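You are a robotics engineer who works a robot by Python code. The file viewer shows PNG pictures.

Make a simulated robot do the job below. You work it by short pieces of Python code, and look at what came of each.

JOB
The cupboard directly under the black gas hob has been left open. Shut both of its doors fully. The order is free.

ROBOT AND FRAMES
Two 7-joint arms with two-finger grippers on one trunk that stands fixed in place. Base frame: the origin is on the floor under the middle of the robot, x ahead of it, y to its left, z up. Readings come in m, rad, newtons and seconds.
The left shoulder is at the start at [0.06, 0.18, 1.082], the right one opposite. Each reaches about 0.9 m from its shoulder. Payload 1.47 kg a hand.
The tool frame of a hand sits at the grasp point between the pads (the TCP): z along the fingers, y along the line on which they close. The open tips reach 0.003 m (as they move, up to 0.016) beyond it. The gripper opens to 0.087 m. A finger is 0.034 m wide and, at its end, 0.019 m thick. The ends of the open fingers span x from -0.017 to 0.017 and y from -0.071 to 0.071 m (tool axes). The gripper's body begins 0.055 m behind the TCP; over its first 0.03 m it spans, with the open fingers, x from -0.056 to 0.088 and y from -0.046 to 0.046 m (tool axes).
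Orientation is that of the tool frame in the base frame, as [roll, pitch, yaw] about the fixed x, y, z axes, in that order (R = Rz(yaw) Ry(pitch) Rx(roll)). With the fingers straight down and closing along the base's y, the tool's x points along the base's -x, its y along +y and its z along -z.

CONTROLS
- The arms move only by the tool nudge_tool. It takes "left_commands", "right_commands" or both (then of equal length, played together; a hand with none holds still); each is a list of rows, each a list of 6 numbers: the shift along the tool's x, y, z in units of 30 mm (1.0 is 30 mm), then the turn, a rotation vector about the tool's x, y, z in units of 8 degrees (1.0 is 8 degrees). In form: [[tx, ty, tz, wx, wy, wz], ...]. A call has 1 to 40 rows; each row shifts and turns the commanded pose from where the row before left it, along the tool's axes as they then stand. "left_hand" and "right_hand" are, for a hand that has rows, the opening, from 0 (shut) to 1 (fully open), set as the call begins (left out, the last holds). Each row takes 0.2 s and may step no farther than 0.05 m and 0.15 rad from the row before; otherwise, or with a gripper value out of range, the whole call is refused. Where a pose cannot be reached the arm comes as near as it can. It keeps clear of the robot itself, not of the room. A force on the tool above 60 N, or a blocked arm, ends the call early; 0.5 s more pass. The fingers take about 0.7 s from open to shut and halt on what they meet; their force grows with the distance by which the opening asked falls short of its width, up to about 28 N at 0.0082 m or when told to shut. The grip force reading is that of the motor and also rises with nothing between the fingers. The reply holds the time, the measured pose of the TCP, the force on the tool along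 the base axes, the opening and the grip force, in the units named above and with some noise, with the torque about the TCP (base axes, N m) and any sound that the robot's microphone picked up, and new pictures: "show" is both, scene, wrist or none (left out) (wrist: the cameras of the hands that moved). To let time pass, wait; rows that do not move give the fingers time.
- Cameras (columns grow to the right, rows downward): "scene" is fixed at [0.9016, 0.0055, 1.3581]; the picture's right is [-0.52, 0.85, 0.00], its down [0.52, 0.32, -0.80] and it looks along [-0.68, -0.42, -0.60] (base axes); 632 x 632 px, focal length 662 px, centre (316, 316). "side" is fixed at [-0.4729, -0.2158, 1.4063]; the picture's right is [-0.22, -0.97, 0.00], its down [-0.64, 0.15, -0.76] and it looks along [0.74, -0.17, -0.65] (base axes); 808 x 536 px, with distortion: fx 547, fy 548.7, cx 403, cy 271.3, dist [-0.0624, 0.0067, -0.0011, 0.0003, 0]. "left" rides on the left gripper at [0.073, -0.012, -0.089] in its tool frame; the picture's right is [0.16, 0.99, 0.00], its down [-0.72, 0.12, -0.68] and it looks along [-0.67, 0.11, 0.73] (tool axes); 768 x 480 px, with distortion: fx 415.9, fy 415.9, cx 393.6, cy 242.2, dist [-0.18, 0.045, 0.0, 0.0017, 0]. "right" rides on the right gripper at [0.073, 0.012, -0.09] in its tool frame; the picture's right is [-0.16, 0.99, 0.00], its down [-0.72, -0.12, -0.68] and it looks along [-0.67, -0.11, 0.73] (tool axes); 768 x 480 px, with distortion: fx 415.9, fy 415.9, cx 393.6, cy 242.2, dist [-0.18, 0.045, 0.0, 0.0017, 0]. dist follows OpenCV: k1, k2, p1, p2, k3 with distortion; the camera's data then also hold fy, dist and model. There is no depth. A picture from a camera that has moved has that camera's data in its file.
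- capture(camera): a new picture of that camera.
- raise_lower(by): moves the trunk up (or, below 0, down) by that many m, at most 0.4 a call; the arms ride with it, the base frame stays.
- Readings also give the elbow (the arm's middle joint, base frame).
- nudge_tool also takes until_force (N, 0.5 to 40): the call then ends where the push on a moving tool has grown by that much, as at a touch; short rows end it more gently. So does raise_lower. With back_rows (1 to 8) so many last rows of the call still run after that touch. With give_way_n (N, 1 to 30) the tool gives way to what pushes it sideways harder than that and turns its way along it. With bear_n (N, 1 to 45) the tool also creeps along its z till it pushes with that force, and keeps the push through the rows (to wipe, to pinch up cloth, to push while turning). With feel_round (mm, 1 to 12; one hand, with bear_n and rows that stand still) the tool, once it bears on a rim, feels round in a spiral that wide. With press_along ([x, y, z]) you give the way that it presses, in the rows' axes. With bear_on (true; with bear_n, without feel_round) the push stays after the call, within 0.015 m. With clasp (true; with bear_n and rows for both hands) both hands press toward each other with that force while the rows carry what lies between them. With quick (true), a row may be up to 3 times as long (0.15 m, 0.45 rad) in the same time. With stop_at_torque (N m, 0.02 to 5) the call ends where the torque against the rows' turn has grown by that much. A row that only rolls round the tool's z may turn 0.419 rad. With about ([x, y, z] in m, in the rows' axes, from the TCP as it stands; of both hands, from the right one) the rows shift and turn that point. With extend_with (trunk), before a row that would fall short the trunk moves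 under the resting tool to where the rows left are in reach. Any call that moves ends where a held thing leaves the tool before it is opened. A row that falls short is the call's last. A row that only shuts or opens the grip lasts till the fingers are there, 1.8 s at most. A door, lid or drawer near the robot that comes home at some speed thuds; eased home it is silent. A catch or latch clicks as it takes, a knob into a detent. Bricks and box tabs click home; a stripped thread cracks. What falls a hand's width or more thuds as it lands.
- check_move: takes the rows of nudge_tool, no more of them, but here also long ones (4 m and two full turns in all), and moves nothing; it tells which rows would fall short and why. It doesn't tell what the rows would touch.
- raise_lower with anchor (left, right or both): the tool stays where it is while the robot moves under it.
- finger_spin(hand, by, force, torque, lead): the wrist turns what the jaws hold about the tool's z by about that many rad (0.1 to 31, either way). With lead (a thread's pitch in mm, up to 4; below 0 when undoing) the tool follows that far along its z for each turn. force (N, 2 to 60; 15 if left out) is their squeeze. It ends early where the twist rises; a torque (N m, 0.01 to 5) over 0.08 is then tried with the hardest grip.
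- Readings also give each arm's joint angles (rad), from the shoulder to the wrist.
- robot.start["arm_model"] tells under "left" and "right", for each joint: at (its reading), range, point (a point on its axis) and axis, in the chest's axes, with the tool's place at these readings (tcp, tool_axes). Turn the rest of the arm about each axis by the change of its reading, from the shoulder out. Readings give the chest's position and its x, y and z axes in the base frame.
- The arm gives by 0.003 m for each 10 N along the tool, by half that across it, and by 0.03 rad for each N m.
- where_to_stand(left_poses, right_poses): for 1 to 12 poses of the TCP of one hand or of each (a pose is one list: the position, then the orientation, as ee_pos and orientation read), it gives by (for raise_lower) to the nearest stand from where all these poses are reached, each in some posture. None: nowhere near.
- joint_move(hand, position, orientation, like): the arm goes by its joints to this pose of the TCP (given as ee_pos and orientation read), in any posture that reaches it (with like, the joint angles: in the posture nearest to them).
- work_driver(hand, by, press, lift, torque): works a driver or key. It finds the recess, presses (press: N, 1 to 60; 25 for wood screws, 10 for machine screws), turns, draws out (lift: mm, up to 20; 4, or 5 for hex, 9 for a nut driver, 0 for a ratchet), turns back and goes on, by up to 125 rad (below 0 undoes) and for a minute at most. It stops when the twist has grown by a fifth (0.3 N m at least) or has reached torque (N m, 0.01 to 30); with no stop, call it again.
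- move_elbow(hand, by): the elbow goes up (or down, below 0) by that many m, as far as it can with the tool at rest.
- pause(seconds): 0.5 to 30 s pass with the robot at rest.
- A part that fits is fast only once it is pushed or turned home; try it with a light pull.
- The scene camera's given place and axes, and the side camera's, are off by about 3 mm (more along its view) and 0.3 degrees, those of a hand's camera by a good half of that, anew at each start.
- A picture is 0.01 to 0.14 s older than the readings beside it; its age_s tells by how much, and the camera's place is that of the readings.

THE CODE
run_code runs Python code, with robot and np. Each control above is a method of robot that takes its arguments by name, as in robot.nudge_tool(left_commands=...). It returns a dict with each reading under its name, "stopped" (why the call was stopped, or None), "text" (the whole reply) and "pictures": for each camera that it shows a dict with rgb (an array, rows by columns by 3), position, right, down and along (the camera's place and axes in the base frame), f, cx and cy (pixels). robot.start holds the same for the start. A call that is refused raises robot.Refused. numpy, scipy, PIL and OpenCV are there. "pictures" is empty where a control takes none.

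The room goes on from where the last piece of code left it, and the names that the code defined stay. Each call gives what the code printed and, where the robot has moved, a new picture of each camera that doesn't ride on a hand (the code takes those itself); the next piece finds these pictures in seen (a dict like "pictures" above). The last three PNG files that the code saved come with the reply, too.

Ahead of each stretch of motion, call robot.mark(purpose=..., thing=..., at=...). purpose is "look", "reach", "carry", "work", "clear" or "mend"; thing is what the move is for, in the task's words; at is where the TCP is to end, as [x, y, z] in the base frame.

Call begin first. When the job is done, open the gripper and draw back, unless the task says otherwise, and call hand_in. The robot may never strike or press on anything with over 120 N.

Request:
begin()

```text
The code runs in /workdir/runs/start0.
clock: 0.0
left_ee_pos: [0.5235, -0.0107, 0.9996]
left_orientation: [-3.141, 0.0, 3.141]
left_force: [-0.5, 0.2, -0.4]
left_torque: [-0.05, -0.02, -0.02]
left_grip_width: 0.0868
left_gripper_force: 0.1
left_joint angles: [-0.487, 0.677, -0.07, 1.724, -0.347, 0.92, 0.667]
left_elbow: [0.2881, 0.1543, 1.3662]
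right_ee_pos: [0.3941, -0.5151, 0.9574]
right_orientation: [-3.141, 0.0, 3.141]
right_force: [0.6, 0.0, -0.2]
right_torque: [0.01, 0.0, 0.02]
right_grip_width: 0.0866
right_gripper_force: 0.0
right_joint angles: [0.576, 0.309, -0.171, 1.859, -0.3, 0.763, -0.538]
right_elbow: [0.1813, -0.3732, 1.367]
trunk travel left (down, up): [-0.081, 0.149]
chest position: [0.0309, 0.0001, 1.0813]
chest axes: [[1.0, 0.0, 0.0], [0.0, 1.0, 0.0], [0.0, 0.0, 1.0]]
at 0 s; pictures: scene, side
```

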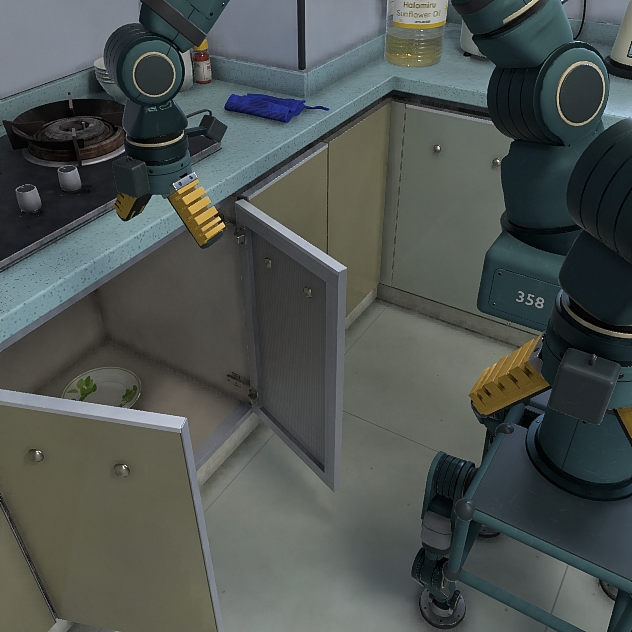

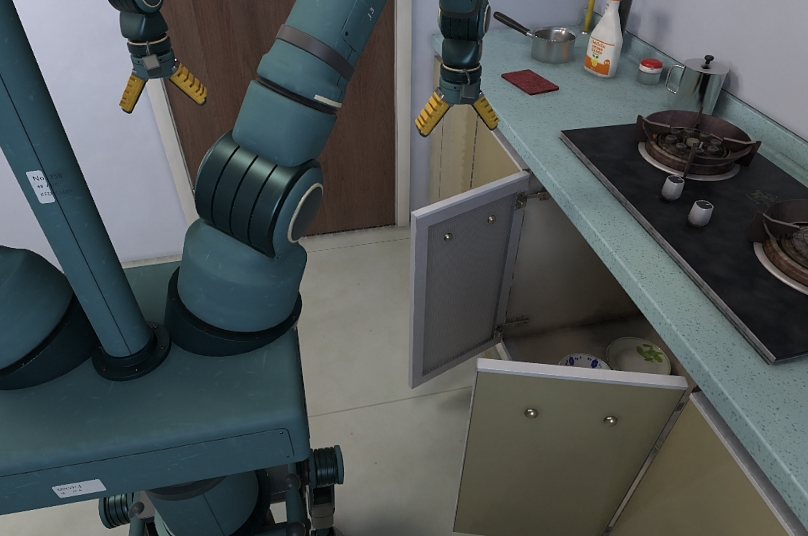

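```python
import json, cv2
from PIL import Image
S=robot.start
print(S.keys())
print({k:v for k,v in S.items() if k not in('pictures','text')})
for k,p in S['pictures'].items():
    print(k,{a:b for a,b in p.items() if a!='rgb'})
    Image.fromarray(p['rgb']).resize((p['rgb'].shape[1]*2,p['rgb'].shape[0]*2),Image.LANCZOS).save(k+'0.png')
```

```text
dict_keys(['stopped', 'text', 'clock', 'left_ee_pos', 'left_orientation', 'left_force', 'left_torque', 'left_grip_width', 'left_gripper_force', 'left_joint angles', 'left_elbow', 'right_ee_pos', 'right_orientation', 'right_force', 'right_torque', 'right_grip_width', 'right_gripper_force', 'right_joint angles', 'right_elbow', 'trunk travel left (down, up)', 'chest position', 'chest axes', 'pictures', 'arm_model'])
{'stopped': None, 'clock': 0.0, 'left_ee_pos': [0.5235, -0.0107, 0.9996], 'left_orientation': [-3.141, 0.0, 3.141], 'left_force': [-0.5, 0.2, -0.4], 'left_torque': [-0.05, -0.02, -0.02], 'left_grip_width': 0.0868, 'left_gripper_force': 0.1, 'left_joint angles': [-0.487, 0.677, -0.07, 1.724, -0.347, 0.92, 0.667], 'left_elbow': [0.2881, 0.1543, 1.3662], 'right_ee_pos': [0.3941, -0.5151, 0.9574], 'right_orientation': [-3.141, 0.0, 3.141], 'right_force': [0.6, 0.0, -0.2], 'right_torque': [0.01, 0.0, 0.02], 'right_grip_width': 0.0866, 'right_gripper_force': 0.0, 'right_joint angles': [0.576, 0.309, -0.171, 1.859, -0.3, 0.763, -0.538], 'right_elbow': [0.1813, -0.3732, 1.367], 'trunk travel left (down, up)': [-0.081, 0.149], 'chest position': [0.0309, 0.0001, 1.0813], 'chest axes': [[1.0, 0.0, 0.0], [0.0, 1.0, 0.0], [0.0, 0.0, 1.0]], 'arm_model': {'left': {'at': [-0.48712, 0.67666, -0.06894, 1.72508, -0.34662, 0.92049, 0.66602], 'range': [[-2.25147, 2.25147], [-1.46608, 2.05949], [-2.56563, 2.56563], [0.03491, 2.56563], [-2.86234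, 2.86234], [-2.00713, 2.00713], [-3.00197, 3.00197]], 'point': [[0.03, 0.1229, -0.1556], [0.03, 0.1797, 0.0], [0.0904, 0.1788, 0.091], [0.2584, 0.1581, 0.2851], [0.3504, 0.102, 0.2481], [0.4934, -0.0104, 0.1098], [0.4935, -0.0104, 0.0398]], 'axis': [[0.0, 0.3429, 0.9394], [0.468, 0.8301, -0.303], [-0.5534, 0.008, -0.8329], [0.4195, 0.8666, -0.2704], [-0.626, 0.4918, 0.6052], [0.6179, 0.7863, 0.0001], [-0.0003, 0.0001, 1.0]], 'slides': [False, False, False, False, False, False, False], 'tcp': [0.4935, -0.0104, -0.0826], 'tool_axes': [[-1.0, -0.0001, -0.0003], [-0.0001, 1.0, -0.0001], [0.0003, -0.0001, -1.0]]}, 'right': {'at': [0.57544, 0.30892, -0.17174, 1.85808, -0.29985, 0.76341, -0.53791], 'range': [[-2.25147, 2.25147], [-1.46608, 2.05949], [-2.56563, 2.56563], [0.03491, 2.56563], [-2.86234, 2.86234], [-2.00713, 2.00713], [-3.00197, 3.00197]], 'point': [[0.03, -0.1229, -0.1556], [0.03, -0.1797, 0.0], [0.0579, -0.2323, 0.0915], [0.1489, -0.3744, 0.2861], [0.2293, -0.4353, 0.2332], [0.365, -0.5162, 0.0682], [0.365, -0.5162, -0.0018]], 'axis': [[0.0, 0.3429, -0.9394], [0.5442, 0.7881, 0.2877], [0.2551, -0.4821, 0.8382], [0.6728, 0.7111, 0.2042], [0.5938, -0.3543, -0.7225], [0.5124, 0.8588, 0.0], [0.0, 0.0, -1.0]], 'slides': [False, False, False, False, False, False, False], 'tcp': [0.365, -0.5162, -0.1242], 'tool_axes': [[-1.0, 0.0, 0.0], [0.0, 1.0, 0.0], [0.0, 0.0, -1.0]]}}}
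scene {'position': array([0.9016, 0.0055, 1.3581]), 'right': array([-0.5213,  0.8533,  0.    ]), 'down': array([ 0.5156,  0.315 , -0.7968]), 'along': array([-0.6799, -0.4154, -0.6043]), 'f': 661.6, 'cx': 316.0, 'cy': 316.0, 'age_s': 0.048}
right {'position': array([ 0.3234, -0.5043,  1.0474]), 'right': array([ 1.590e-01,  9.872e-01, -8.000e-04]), 'down': array([ 0.7235, -0.1159,  0.6805]), 'along': array([ 0.6717, -0.1088, -0.7327]), 'f': 415.9, 'cx': 393.6, 'cy': 242.2, 'fy': 415.9, 'dist': array([-0.18  ,  0.045 ,  0.    ,  0.0017,  0.    ]), 'model': 'radial', 'age_s': 0.044}
left {'position': array([ 0.4507, -0.0222,  1.0894]), 'right': array([-0.1601,  0.9871, -0.0012]), 'down': array([0.7233, 0.1182, 0.6803]), 'along': array([ 0.6717,  0.1081, -0.7329]), 'f': 415.9, 'cx': 393.6, 'cy': 242.2, 'fy': 415.9, 'dist': array([-0.18  ,  0.045 ,  0.    ,  0.0017,  0.    ]), 'model': 'radial', 'age_s': 0.025}
side {'position': array([-0.4729, -0.2158,  1.4063]), 'right': array([-0.2247, -0.9744,  0.    ]), 'down': array([-0.6375,  0.147 , -0.7563]), 'along': array([ 0.737 , -0.1699, -0.6542]), 'f': 547.0, 'cx': 403.0, 'cy': 271.3, 'fy': 548.7, 'dist': array([-0.0624,  0.0067, -0.0011,  0.0003,  0.    ]), 'model': 'radial', 'age_s': 0.076}
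at 0 s; pictures: right0.png, left0.png, side0.png
```

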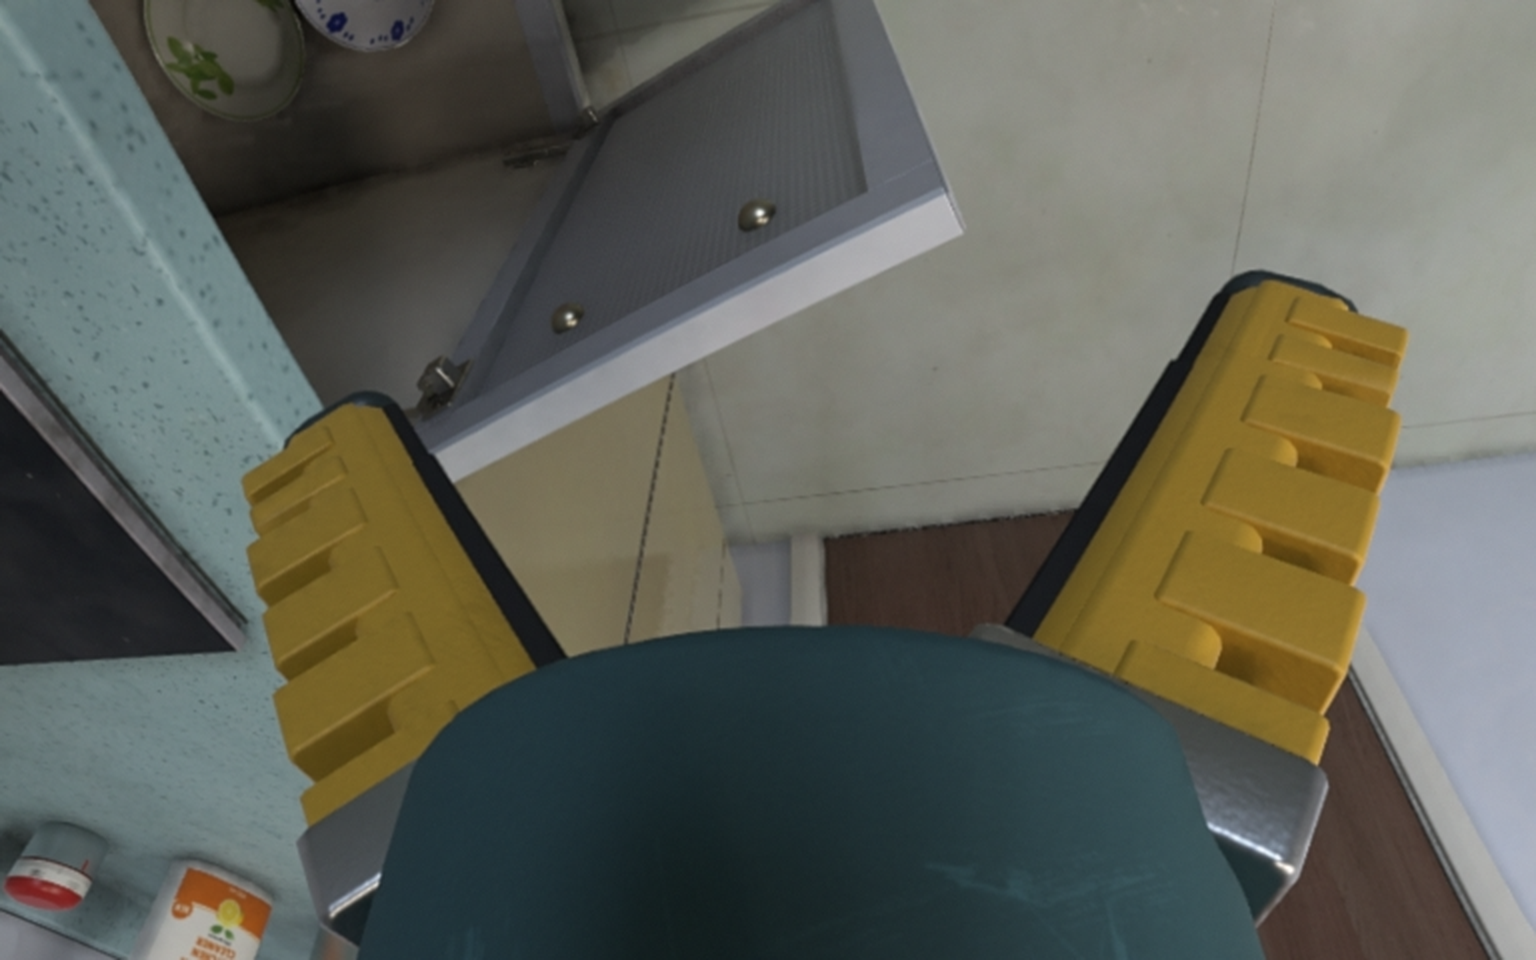

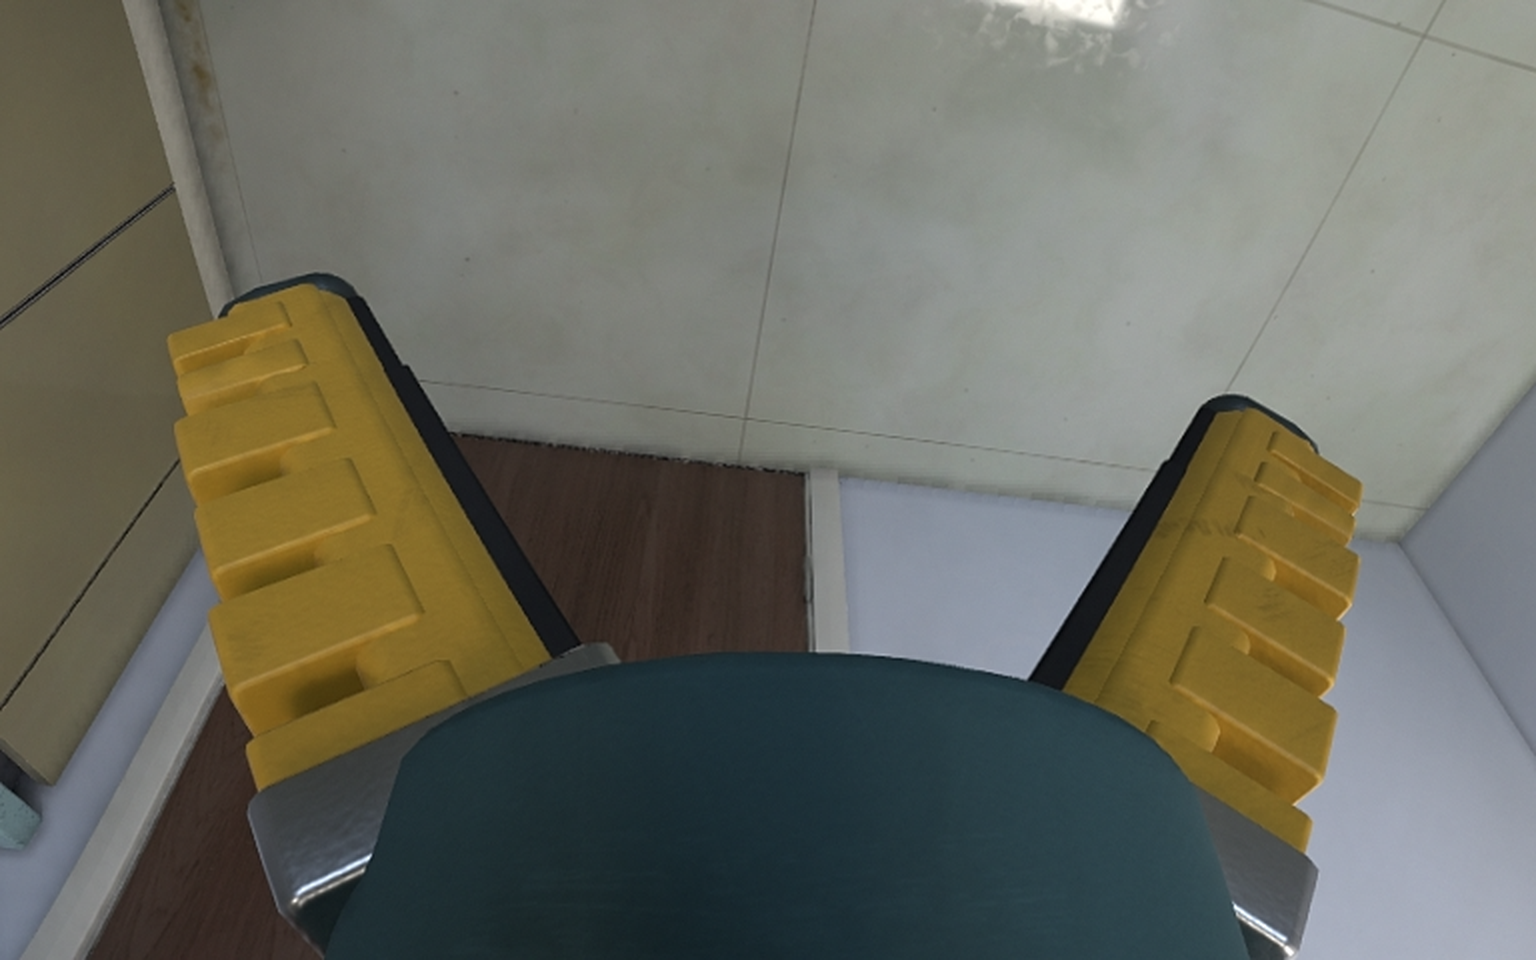

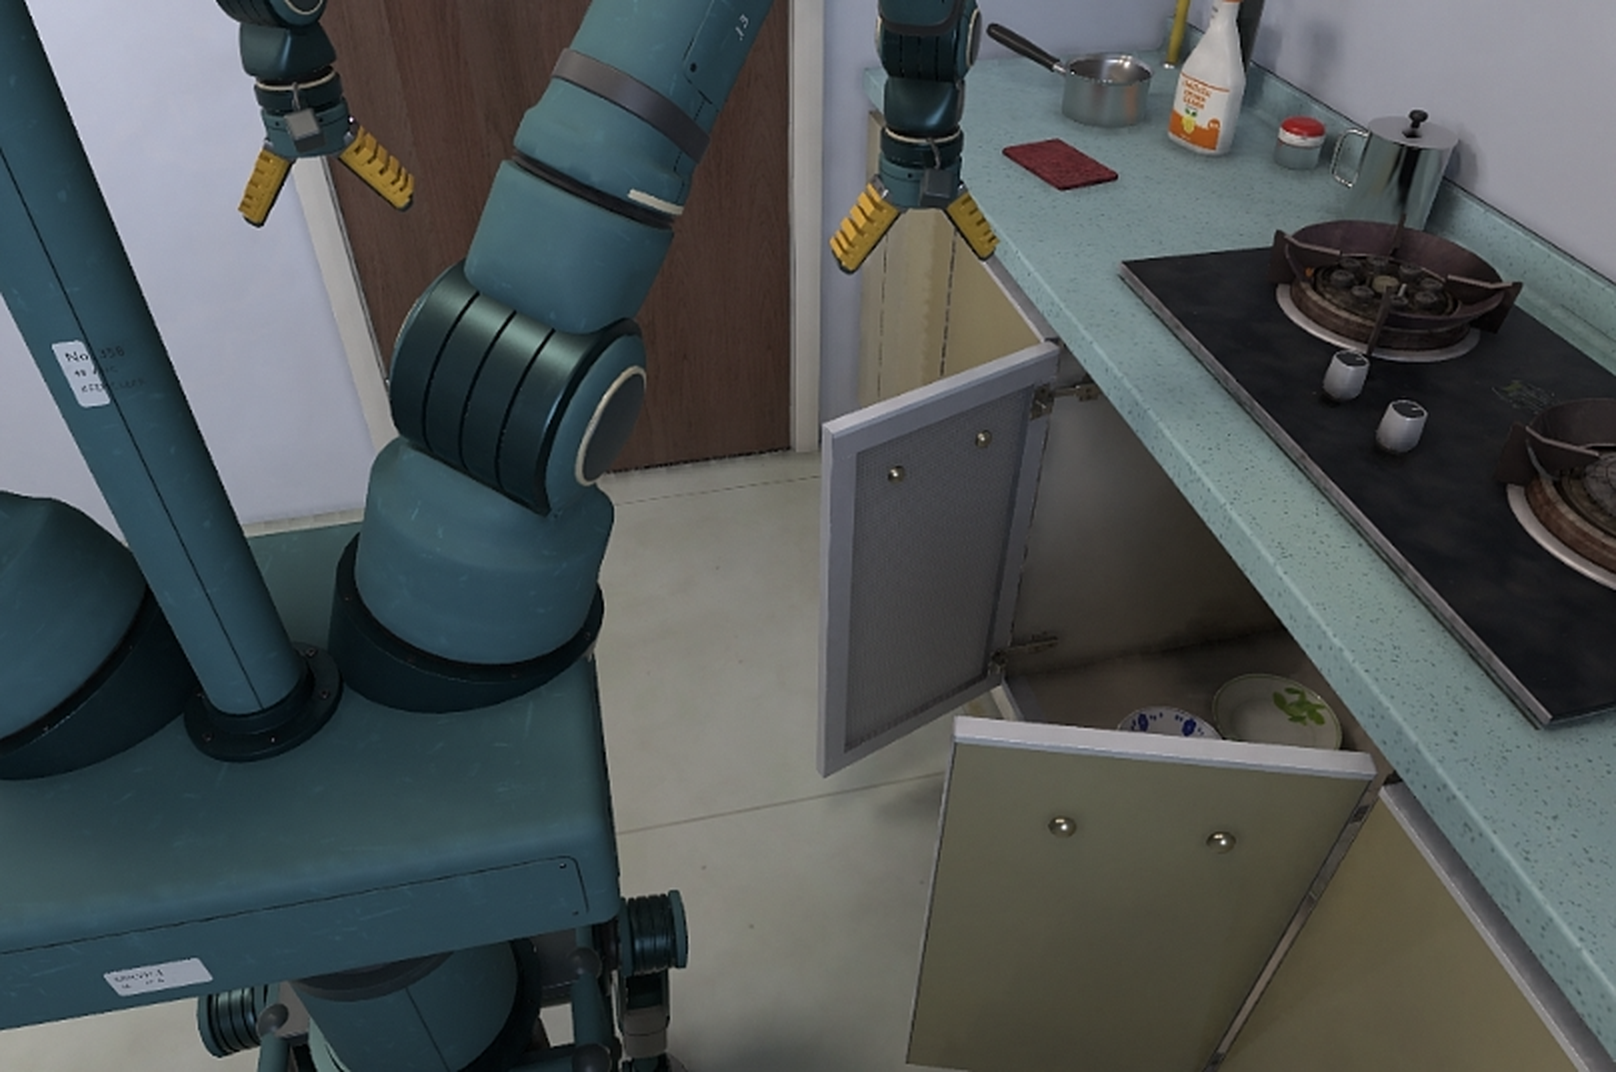

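View /workdir/runs/start0/scene0.png

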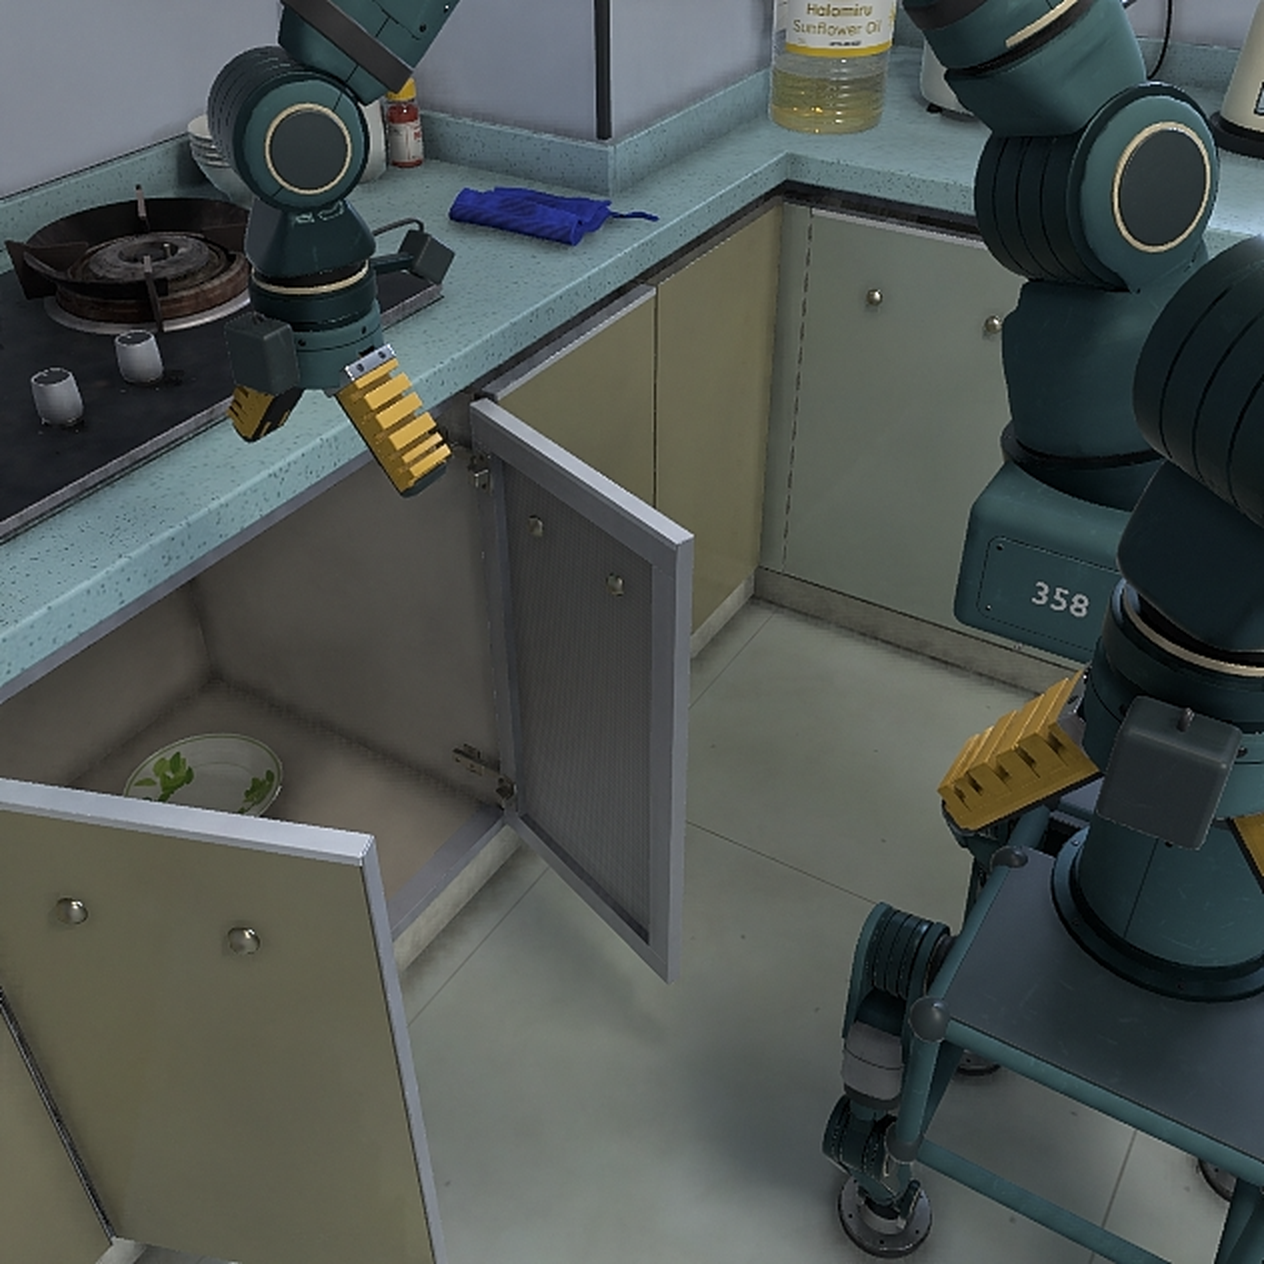

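```python
from scipy.spatial.transform import Rotation as Rot
P=S['pictures']
def Kof(c): return np.array([[c['f'],0,c['cx']],[0,c.get('fy',c['f']),c['cy']],[0,0,1.]])
def ray(c,u,v):
    d=np.array(c.get('dist',np.zeros(5)),float)
    n=cv2.undistortPointsIter(np.array([[[u,v]]],float),Kof(c),d,None,None,(3,100,1e-9))[0,0]
    r=n[0]*np.array(c['right'])+n[1]*np.array(c['down'])+np.array(c['along'])
    return np.array(c['position']),r/np.linalg.norm(r)
def proj(c,X):
    X=np.atleast_2d(X).astype(float)-c['position']
    Y=np.stack([X@c['right'],X@c['down'],X@c['along']],1)
    return cv2.projectPoints(Y,np.zeros(3),np.zeros(3),Kof(c),np.array(c.get('dist',np.zeros(5)),float))[0][:,0]
def tri(obs):
    A=np.zeros((3,3));b=np.zeros(3);rs=[]
    for c,u,v in obs:
        o,r=ray(c,u,v);M=np.eye(3)-np.outer(r,r);A+=M;b+=M@o;rs.append((o,M))
    X=np.linalg.solve(A,b)
    return X,[round(float(np.linalg.norm(M@(X-o))),4) for o,M in rs]
def onz(c,u,v,z):
    o,r=ray(c,u,v);return o+r*(z-o[2])/r[2]
def T2(**k): return tri([(P[n],u/2-.25,v/2-.25) for n,(u,v) in k.items()])
np.set_printoptions(precision=4,suppress=True)
print('A free inner',T2(side=(833,433),scene=(374,836),right=(947,193)))
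print('A free outer',T2(side=(823,424),scene=(361,853),right=(965,231)))
print('A knob in1',T2(side=(897,473),right=(757,215)))
print('A knob in2',T2(side=(984,438),right=(567,318)))
print('B free inner',T2(side=(957,717),scene=(680,545)))
print('B free outer',T2(side=(955,737),scene=(693,537)))
print('B hinge inner',T2(side=(1369,755),scene=(471,404)))
print('B hinge outer',T2(side=(1376,773),scene=(485,398)))
print('hob knob', T2(side=(1408,410),scene=(136,338)),T2(side=(1350,359),scene=(52,376)))
def crop(c,u0,v0,u1,v1,s,name):
    Image.fromarray(c['rgb'][v0:v1,u0:u1]).resize(((u1-u0)*s,(v1-v0)*s),Image.BICUBIC).save(name)
crop(P['side'],400,130,600,270,6,'c1.png')
crop(P['side'],600,330,760,470,7,'c2.png')
crop(P['scene'],190,120,370,300,6,'c3.png')
```

```text
A free inner (array([ 0.4674, -0.4615,  0.7237]), [0.0009, 0.0017, 0.002])
A free outer (array([ 0.4848, -0.4554,  0.7257]), [0.0016, 0.0009, 0.0017])
A knob in1 (array([ 0.5138, -0.553 ,  0.619 ]), [0.0006, 0.0006])
A knob in2 (array([ 0.5603, -0.6793,  0.6172]), [0.0009, 0.0009])
B free inner (array([ 0.0591, -0.462 ,  0.7242]), [0.0012, 0.0012])
B free outer (array([ 0.0418, -0.4566,  0.7232]), [0.0011, 0.0011])
B hinge inner (array([-0.0535, -0.7703,  0.7252]), [0.0016, 0.0016])
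B hinge outer (array([-0.0707, -0.765 ,  0.7257]), [0.0018, 0.0018])
hob knob (array([ 0.2019, -0.9347,  0.8585]), [0.0012, 0.0012]) (array([ 0.2919, -0.9344,  0.8591]), [0.0019, 0.0019])
at 0 s; pictures: c1.png, c2.png, c3.png
```

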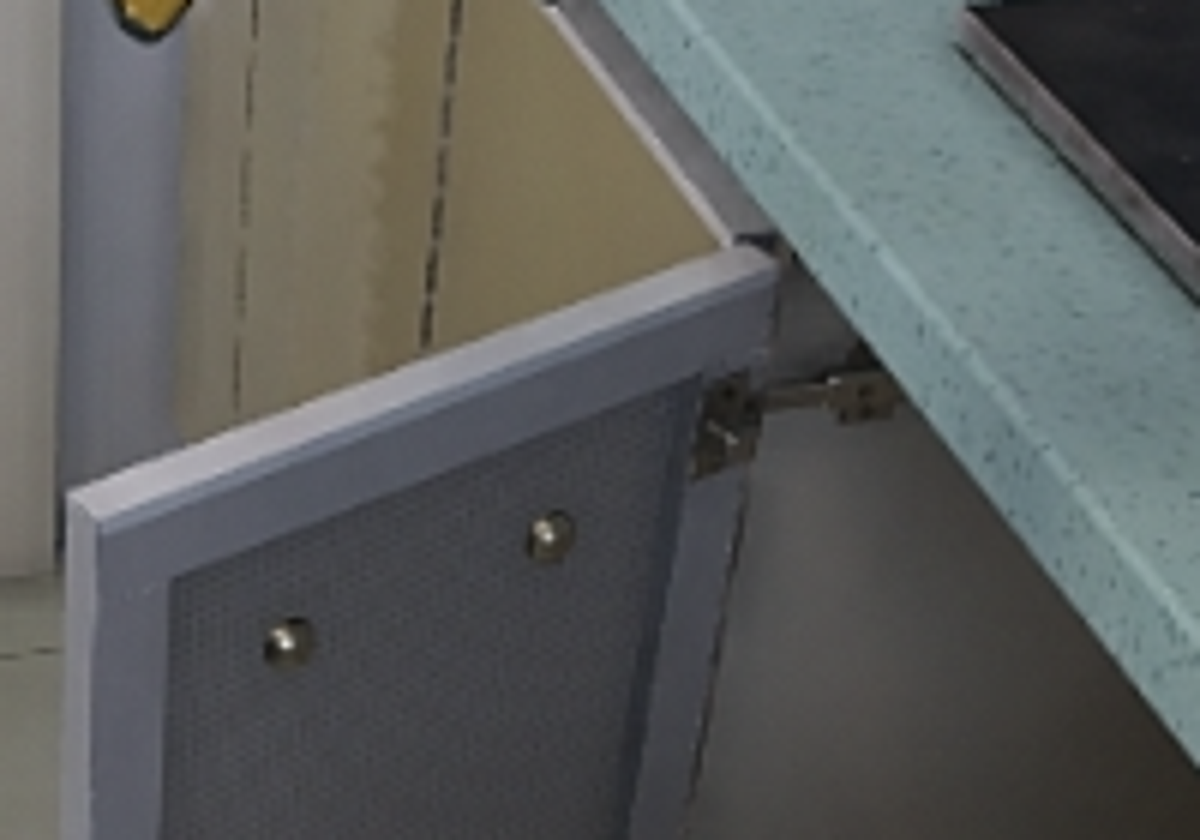

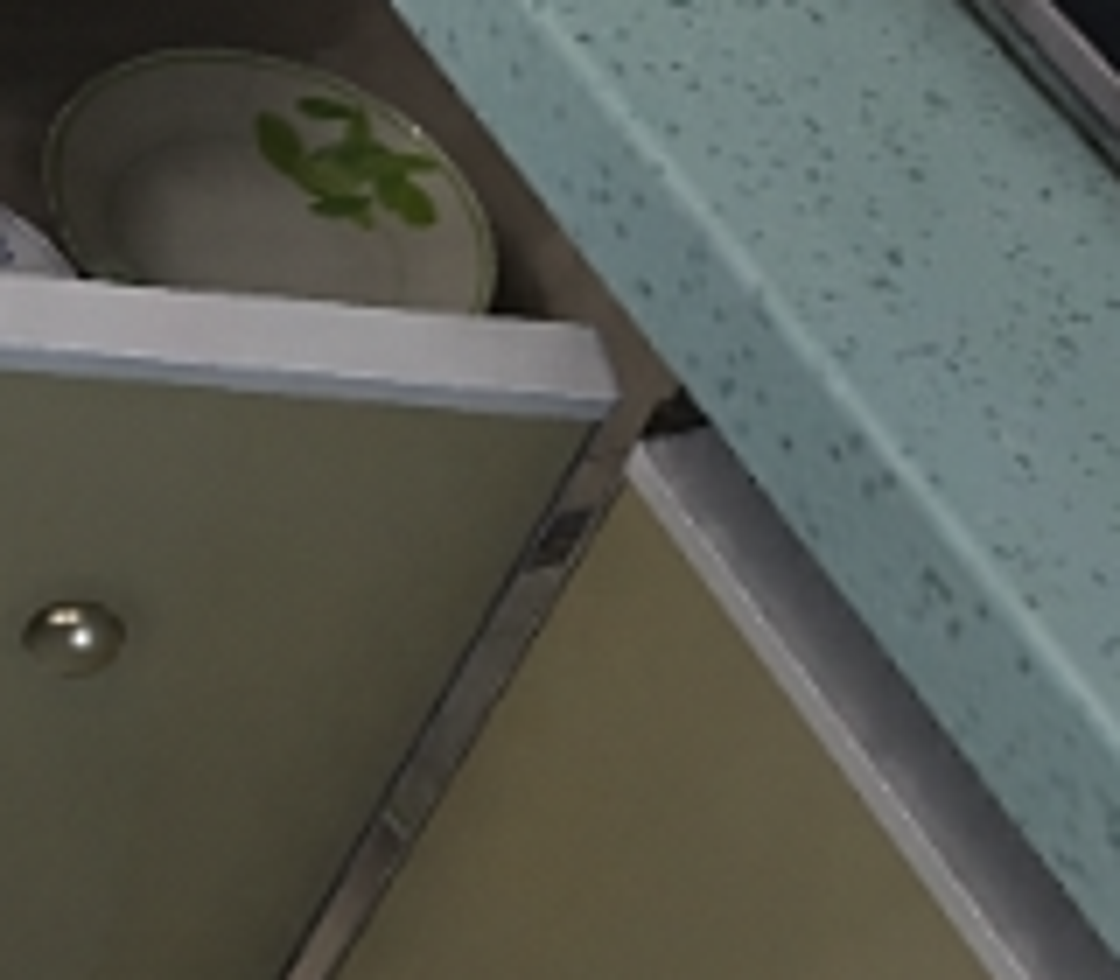

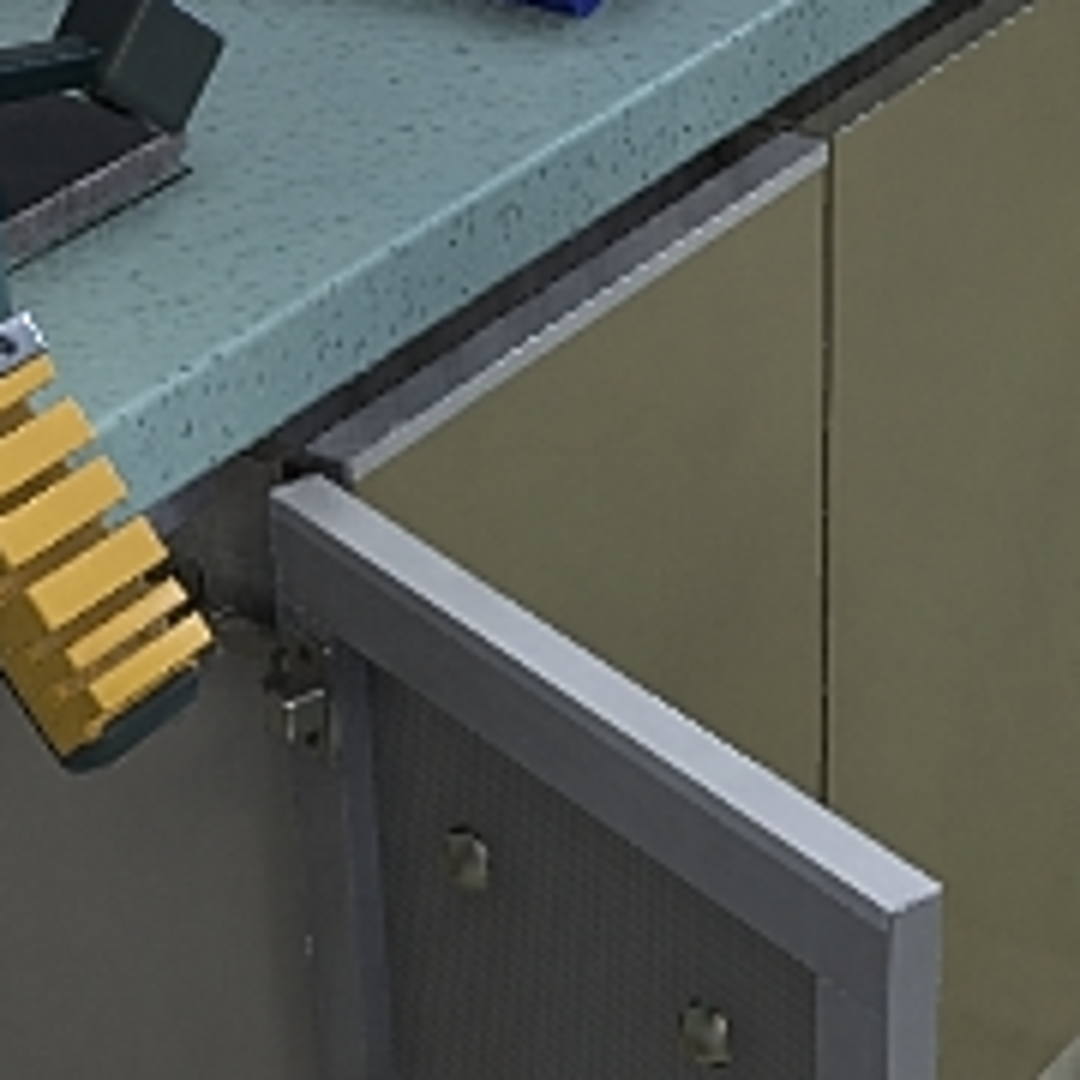

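```python
zt=0.7245
sd,sc,rc=P['side'],P['scene'],P['right']
def c1(u,v): return (sd,400+(u+.5)/6-.5,130+(v+.5)/6-.5)
def c2(u,v): return (sd,600+(u+.5)/7-.5,330+(v+.5)/7-.5)
def c3(u,v): return (sc,190+(u+.5)/6-.5,120+(v+.5)/6-.5)
for n,a in dict(A_fo=c1(68,493),A_fi=c1(100,525),A_ho=c1(748,243),A_hi=c1(780,265),nA=c1(724,243),nA2=c1(545,10),B_ho=c2(618,400),B_hi=c2(592,327),nB=c2(632,453),nB2=c2(1000,975),B_ho3=c3(322,475),B_hi3=c3(272,490),B_fo3=c3(942,887),B_fi3=c3(893,912),nB3=c3(352,468),nB4=c3(826,148)).items():
    print(n,onz(*a,zt))
# worktop edge: lines along x; intersect planes
def plane(a,b):
    o,r1=ray(*a);_,r2=ray(*b);n=np.cross(r1,r2);n/=np.linalg.norm(n);return n,n@o
def line(p1,p2,x):
    A=np.array([p1[0][1:],p2[0][1:]]);b=np.array([p1[1]-p1[0][0]*x,p2[1]-p2[0][0]*x]);return np.linalg.solve(A,b)
h=lambda c,u,v:(c,u/2-.25,v/2-.25)
top_s=plane(c1(668,0),c2(1110,700)); top_c=plane(c3(105,428),c3(790,5)); top_r=plane(h(rc,10,35),h(rc,275,440))
bot_s=plane(c1(605,0),c2(1120,960)); bot_c=plane(c3(160,500),c3(935,0)); bot_r=plane(h(rc,78,0),h(rc,320,405))
for x in (0,0.3,0.6):
    print(x,'top',line(top_s,top_c,x),line(top_s,top_r,x),line(top_c,top_r,x),'bot',line(bot_s,bot_c,x),line(bot_s,bot_r,x),line(bot_c,bot_r,x))
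for z in (0.78,0.79,0.80,0.81,0.82):
    print(z,onz(*c1(668,0),z),onz(*c2(1110,700),z),onz(*c3(105,428),z),onz(*h(rc,10,35),z))
```

```text
A_fo [ 0.484  -0.4541  0.7245]
A_fi [ 0.462  -0.4606  0.7245]
A_ho [ 0.5947 -0.765   0.7245]
A_hi [ 0.5758 -0.7709  0.7245]
nA [ 0.5969 -0.7554  0.7245]
nA2 [ 0.8075 -0.7551  0.7245]
B_ho [-0.0718 -0.7633  0.7245]
B_hi [-0.0523 -0.7697  0.7245]
nB [-0.0852 -0.7578  0.7245]
nB2 [-0.2142 -0.7547  0.7245]
B_ho3 [-0.0752 -0.7676  0.7245]
B_hi3 [-0.0573 -0.7756  0.7245]
B_fo3 [ 0.0404 -0.4578  0.7245]
B_fi3 [ 0.0594 -0.4634  0.7245]
nB3 [-0.0849 -0.7619  0.7245]
nB4 [-0.4098 -0.7639  0.7245]
0 top [-0.7508  0.8008] [-0.7852  0.7621] [-0.737   0.8111] bot [-0.7407  0.774 ] [-0.6558  0.8767] [-0.7537  0.7638]
0.3 top [-0.7485  0.8013] [-0.7665  0.7811] [-0.7414  0.8066] bot [-0.7469  0.7682] [-0.7529  0.761 ] [-0.746   0.7689]
0.6 top [-0.7463  0.8017] [-0.7477  0.8002] [-0.7458  0.8021] bot [-0.7532  0.7623] [-0.85    0.6452] [-0.7383  0.774 ]
0.78 [ 0.7009 -0.765   0.78  ] [-0.1911 -0.7705  0.78  ] [ 0.0203 -0.7788  0.78  ] [ 0.3261 -0.7675  0.78  ]
0.79 [ 0.6821 -0.7562  0.79  ] [-0.1956 -0.7616  0.79  ] [ 0.0356 -0.7652  0.79  ] [ 0.326  -0.7577  0.79  ]
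0.8 [ 0.6634 -0.7474  0.8   ] [-0.2001 -0.7527  0.8   ] [ 0.0508 -0.7516  0.8   ] [ 0.3259 -0.7479  0.8   ]
0.81 [ 0.6446 -0.7387  0.81  ] [-0.2046 -0.7439  0.81  ] [ 0.0661 -0.7381  0.81  ] [ 0.3258 -0.738   0.81  ]
0.82 [ 0.6259 -0.7299  0.82  ] [-0.2091 -0.735   0.82  ] [ 0.0813 -0.7245  0.82  ] [ 0.3257 -0.7282  0.82  ]
at 0 s; pictures: none, as the robot has not moved
```

```python
from scipy.spatial.transform import Slerp
R0=Rot.from_matrix(np.diag([-1.,1,-1]))
H={'A':np.array([0.594,-0.763]),'B':np.array([-0.073,-0.764])}; SG={'A':-1,'B':1}
def dirs(d,th):
    t=np.radians(th);s=SG[d]
    return np.array([s*np.cos(t),np.sin(t),0]),np.array([s*np.sin(t),-np.cos(t),0])  # radial, push
def tilt(n,t):
    ax=np.cross([0,0,-1.],n);ax/=np.linalg.norm(ax);return Rot.from_rotvec(ax*np.radians(t))*R0
def box(x,y,z,n=5): return np.array([[a,b,c] for a in np.linspace(*x,n) for b in np.linspace(*y,n) for c in np.linspace(*z,n)])
TIP=box((-.014,.014),(-.017,.017),(0,.014),3)
FING=np.vstack([box((-.017,.017),(-w,w),(z,z),3) for z,w in zip(np.linspace(0,-.055,6),np.linspace(.023,.04,6))])
BODY=np.vstack([box((-.056,.088),(-.03,.035),(-.085,-.055)),box((-.04,.04),(-.046,.046),(-.085,-.055)),box((-.06,.12),(-.03,.04),(-.125,-.085)),box((-.055,.055),(-.055,.055),(-.24,-.12))])
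def ori(d,th):
    a=tilt(dirs(d,50)[1],25); b=tilt(dirs(d,0)[1],58)
    return Slerp([0,1],Rot.concatenate([a,b]))(np.clip((77-th)/(77-8),0,1))
def pose(d,th,r=0.28,z=0.675):
    e,n=dirs(d,th);R=ori(d,th)
    off=(R.apply(TIP)@n).max()
    return np.r_[H[d],z]+r*e-off*n,R
def dbox(Q,lo,hi):
    D=np.maximum(np.array(lo)-Q,Q-np.array(hi));return (np.linalg.norm(np.maximum(D,0),axis=1)+np.minimum(D.max(1),0)).min()
def ddoor(X,d,th):
    e,n=dirs(d,th);Y=X-np.r_[H[d],0];return dbox(np.stack([Y@e,Y@n,Y[:,2]],1),[0,0,.08],[.332,.02,.7245])
def dtop(X): return dbox(X,[-1,-1.4,.762],[1.5,-.746,.802])
def W(p,R,pts): return p+R.apply(pts)
def cur(r): return np.array(r['right_ee_pos']),Rot.from_euler('xyz',r['right_orientation'])
def rows(start,poses):
    p,R=start;out=[]
    for q,Q in poses:
        out.append(list(R.inv().apply(q-p)/.03)+list((R.inv()*Q).as_rotvec()/np.radians(8)));p,R=q,Q
    return [[float(v) for v in o] for o in out]
def bez(ctrl,Ra,Rb,n,ease=0.6):
    from math import comb
    C=np.array(ctrl);m=len(C)-1;u=np.linspace(0,1,400)
    X=sum(comb(m,i)*(u**i*(1-u)**(m-i))[:,None]*C[i] for i in range(m+1))
    s=np.r_[0,np.cumsum(np.linalg.norm(np.diff(X,axis=0),axis=1))];s/=s[-1]
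    t=np.arange(1,n+1)/n;t=(1-ease)*t+ease*(3*t*t-2*t**3);t=np.clip(t,0,1)
    sl=Slerp([0,1],Rot.concatenate([Ra,Rb]))
    return [(np.array([np.interp(k,s,X[:,j]) for j in range(3)]),sl(k)) for k in t]
for d in 'AB':
    for th in (70,60,50,40,30,20,10,0):
        p,R=pose(d,th)
        print(d,th,p,'fing %.3f body %.3f top %.3f'%(ddoor(W(p,R,FING),d,th),ddoor(W(p,R,BODY),d,th),dtop(W(p,R,np.vstack([FING,BODY])))),'other %.3f'%ddoor(W(p,R,np.vstack([TIP,FING,BODY])),*(('B',70) if d=='A' else ('A',0))))
st=cur(S);pa,Ra=pose('A',77)
app=bez([st[0],[0.52,-0.49,0.92],pa+[0.025,0.01,0.12],pa],st[1],Ra,12)
ALL=np.vstack([TIP,FING,BODY])
print([round(ddoor(W(p,R,ALL),'A',70.4),3) for p,R in app])
arcA=[pose('A',t) for t in np.linspace(72,0,13)]
print(robot.check_move(right_commands=rows(st,app+arcA))['text'])
pb,Rb=pose('B',77);pe,Re=arcA[-1]
tr=bez([pe,pe+[0,0.12,0.06],[0.10,-0.52,0.86],pb+[-0.05,0.0,0.20],pb],Re,Rb,18)
print([(round(ddoor(W(p,R,ALL),'B',69.7),3),round(dtop(W(p,R,ALL)),3)) for p,R in tr])
arcB=[pose('B',t) for t in np.linspace(72,0,7)]
print(robot.check_move(right_commands=rows(st,app[2::3]+arcA[::2]+tr+arcB))['text'])
```

```text
A 70 [ 0.5193 -0.4922  0.675 ] fing 0.001 body 0.009 top 0.230 other 0.373
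A 60 [ 0.4749 -0.5084  0.675 ] fing 0.001 body 0.012 top 0.220 other 0.321
A 50 [ 0.4334 -0.5322  0.675 ] fing 0.002 body 0.016 top 0.204 other 0.272
A 40 [ 0.3962 -0.5632  0.675 ] fing 0.003 body 0.021 top 0.180 other 0.229
A 30 [ 0.3644 -0.6007  0.675 ] fing 0.004 body 0.025 top 0.147 other 0.198
A 20 [ 0.3394 -0.6439  0.675 ] fing 0.006 body 0.034 top 0.111 other 0.176
A 10 [ 0.3223 -0.6917  0.675 ] fing 0.008 body 0.042 top 0.075 other 0.171
A 0 [ 0.314  -0.7421  0.675 ] fing 0.009 body 0.047 top 0.032 other 0.180
B 70 [ 0.0017 -0.4932  0.675 ] fing 0.001 body 0.010 top 0.229 other 0.346
B 60 [ 0.0461 -0.5094  0.675 ] fing 0.001 body 0.011 top 0.219 other 0.307
B 50 [ 0.0876 -0.5332  0.675 ] fing 0.002 body 0.015 top 0.203 other 0.262
B 40 [ 0.1248 -0.5642  0.675 ] fing 0.003 body 0.019 top 0.179 other 0.216
B 30 [ 0.1566 -0.6017  0.675 ] fing 0.004 body 0.024 top 0.146 other 0.167
B 20 [ 0.1816 -0.6449  0.675 ] fing 0.006 body 0.033 top 0.110 other 0.117
B 10 [ 0.1987 -0.6927  0.675 ] fing 0.008 body 0.042 top 0.075 other 0.070
B 0 [ 0.207  -0.7431  0.675 ] fing 0.009 body 0.047 top 0.031 other 0.039
[np.float64(0.22), np.float64(0.206), np.float64(0.189), np.float64(0.167), np.float64(0.142), np.float64(0.113), np.float64(0.083), np.float64(0.057), np.float64(0.04), np.float64(0.036), np.float64(0.034), np.float64(0.024)]
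every row is in reach
[(np.float64(0.172), np.float64(0.041)), (np.float64(0.161), np.float64(0.049)), (np.float64(0.145), np.float64(0.057)), (np.float64(0.126), np.float64(0.068)), (np.float64(0.109), np.float64(0.084)), (np.float64(0.089), np.float64(0.103)), (np.float64(0.079), np.float64(0.124)), (np.float64(0.082), np.float64(0.145)), (np.float64(0.087), np.float64(0.164)), (np.float64(0.083), np.float64(0.181)), (np.float64(0.07), np.float64(0.198)), (np.float64(0.067), np.float64(0.212)), (np.float64(0.061), np.float64(0.224)), (np.float64(0.052), np.float64(0.232)), (np.float64(0.042), np.float64(0.232)), (np.float64(0.04), np.float64(0.231)), (np.float64(0.037), np.float64(0.23)), (np.float64(0.034), np.float64(0.231))]
every row is in reach
at 0 s; pictures: scene, side
```

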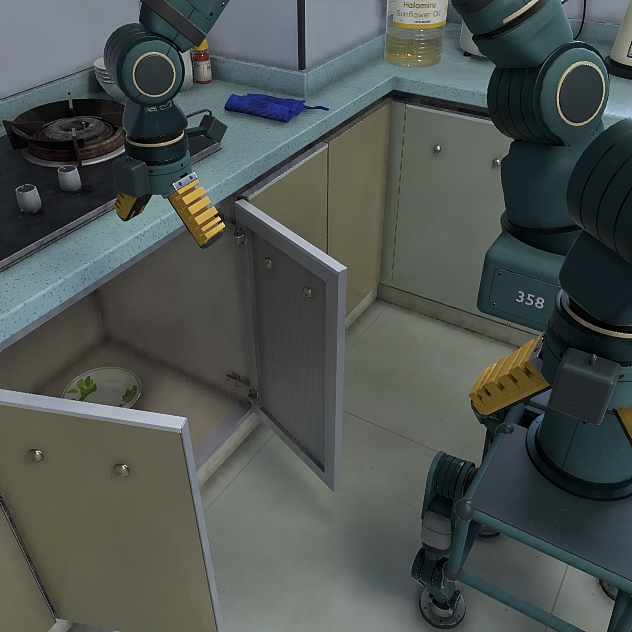

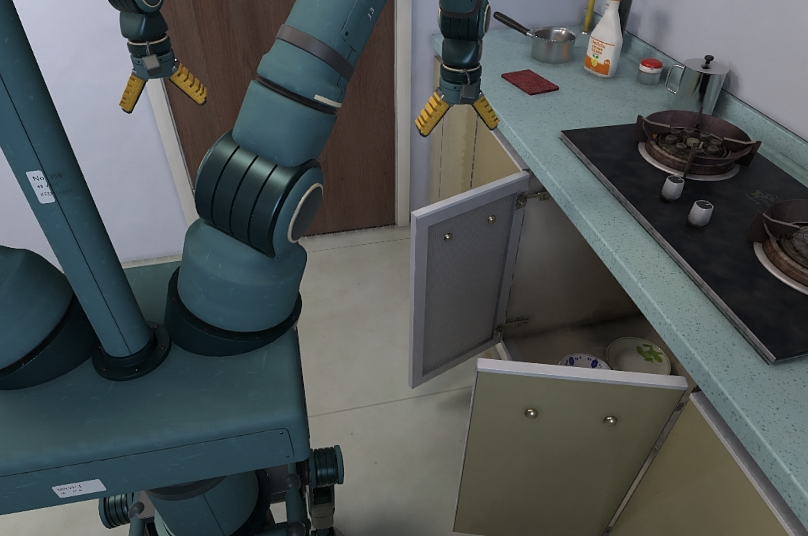

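```python
def ori(d,th):
    a=tilt(dirs(d,50)[1],30); b=tilt(dirs(d,0)[1],60)
    return Slerp([0,1],Rot.concatenate([a,b]))(np.clip((77-th)/(77-8),0,1))
def pose(d,th,r=0.28,z=0.683):
    e,n=dirs(d,th);R=ori(d,th)
    off=(R.apply(TIP)@n).max()
    return np.r_[H[d],z]+r*e-off*n,R
for d in 'AB':
    for th in (70,40,0):
        p,R=pose(d,th);print(d,th,p,'body %.3f top %.3f'%(ddoor(W(p,R,BODY),d,th),dtop(W(p,R,ALL))))
pa,Ra=pose('A',76)
app=bez([st[0],[0.52,-0.49,0.92],pa+[0.025,0.01,0.12],pa],st[1],Ra,12)
cl=min(ddoor(W(p,R,ALL),'A',70.4) for p,R in app);print(cl)
t=robot.check_move(right_commands=rows(st,app+[pose('A',t) for t in np.linspace(72,0,13)]))['text'];print(t)
def rep(r): print({k:r[k] for k in r if k.startswith('right') or k in('stopped','clock','chest position','sound')}); print([l for l in r['text'].split('\n') if not l.startswith(('left','right','chest','trunk','clock'))])
if cl>0.015 and 'every row' in t:
    robot.mark(purpose='reach',thing='front door of the cupboard under the gas hob',at=pa.tolist())
    r=robot.nudge_tool(right_commands=rows(st,app),right_hand=0.0,show='wrist');rep(r)
    Image.fromarray(r['pictures']['right']['rgb']).save('w.png')
```

```text
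A 70 [ 0.5194 -0.4922  0.683 ] body 0.018 top 0.232
A 40 [ 0.3961 -0.5632  0.683 ] body 0.028 top 0.177
A 0 [ 0.314  -0.7424  0.683 ] body 0.052 top 0.031
B 70 [ 0.0016 -0.4932  0.683 ] body 0.018 top 0.231
B 40 [ 0.1249 -0.5642  0.683 ] body 0.027 top 0.176
B 0 [ 0.207  -0.7434  0.683 ] body 0.052 top 0.030
0.025861238422128948
every row is in reach
{'stopped': None, 'clock': 2.9, 'right_ee_pos': [0.547, -0.4858, 0.6828], 'right_orientation': [-2.771, -0.391, 3.066], 'right_force': [0.3, -0.8, -0.2], 'right_torque': [0.01, 0.02, 0.01], 'right_grip_width': 0.0, 'right_gripper_force': 19.5, 'right_joint angles': [0.34, 1.344, -0.36, 0.97, -0.529, 1.018, -0.044], 'right_elbow': [0.3976, -0.3217, 1.0771], "right joints allow a turn about the tool's z of": [3.491, -3.142], 'chest position': [0.0309, 0.0002, 1.0814]}
[]
at 3 s; pictures: scene, side, w.png
```

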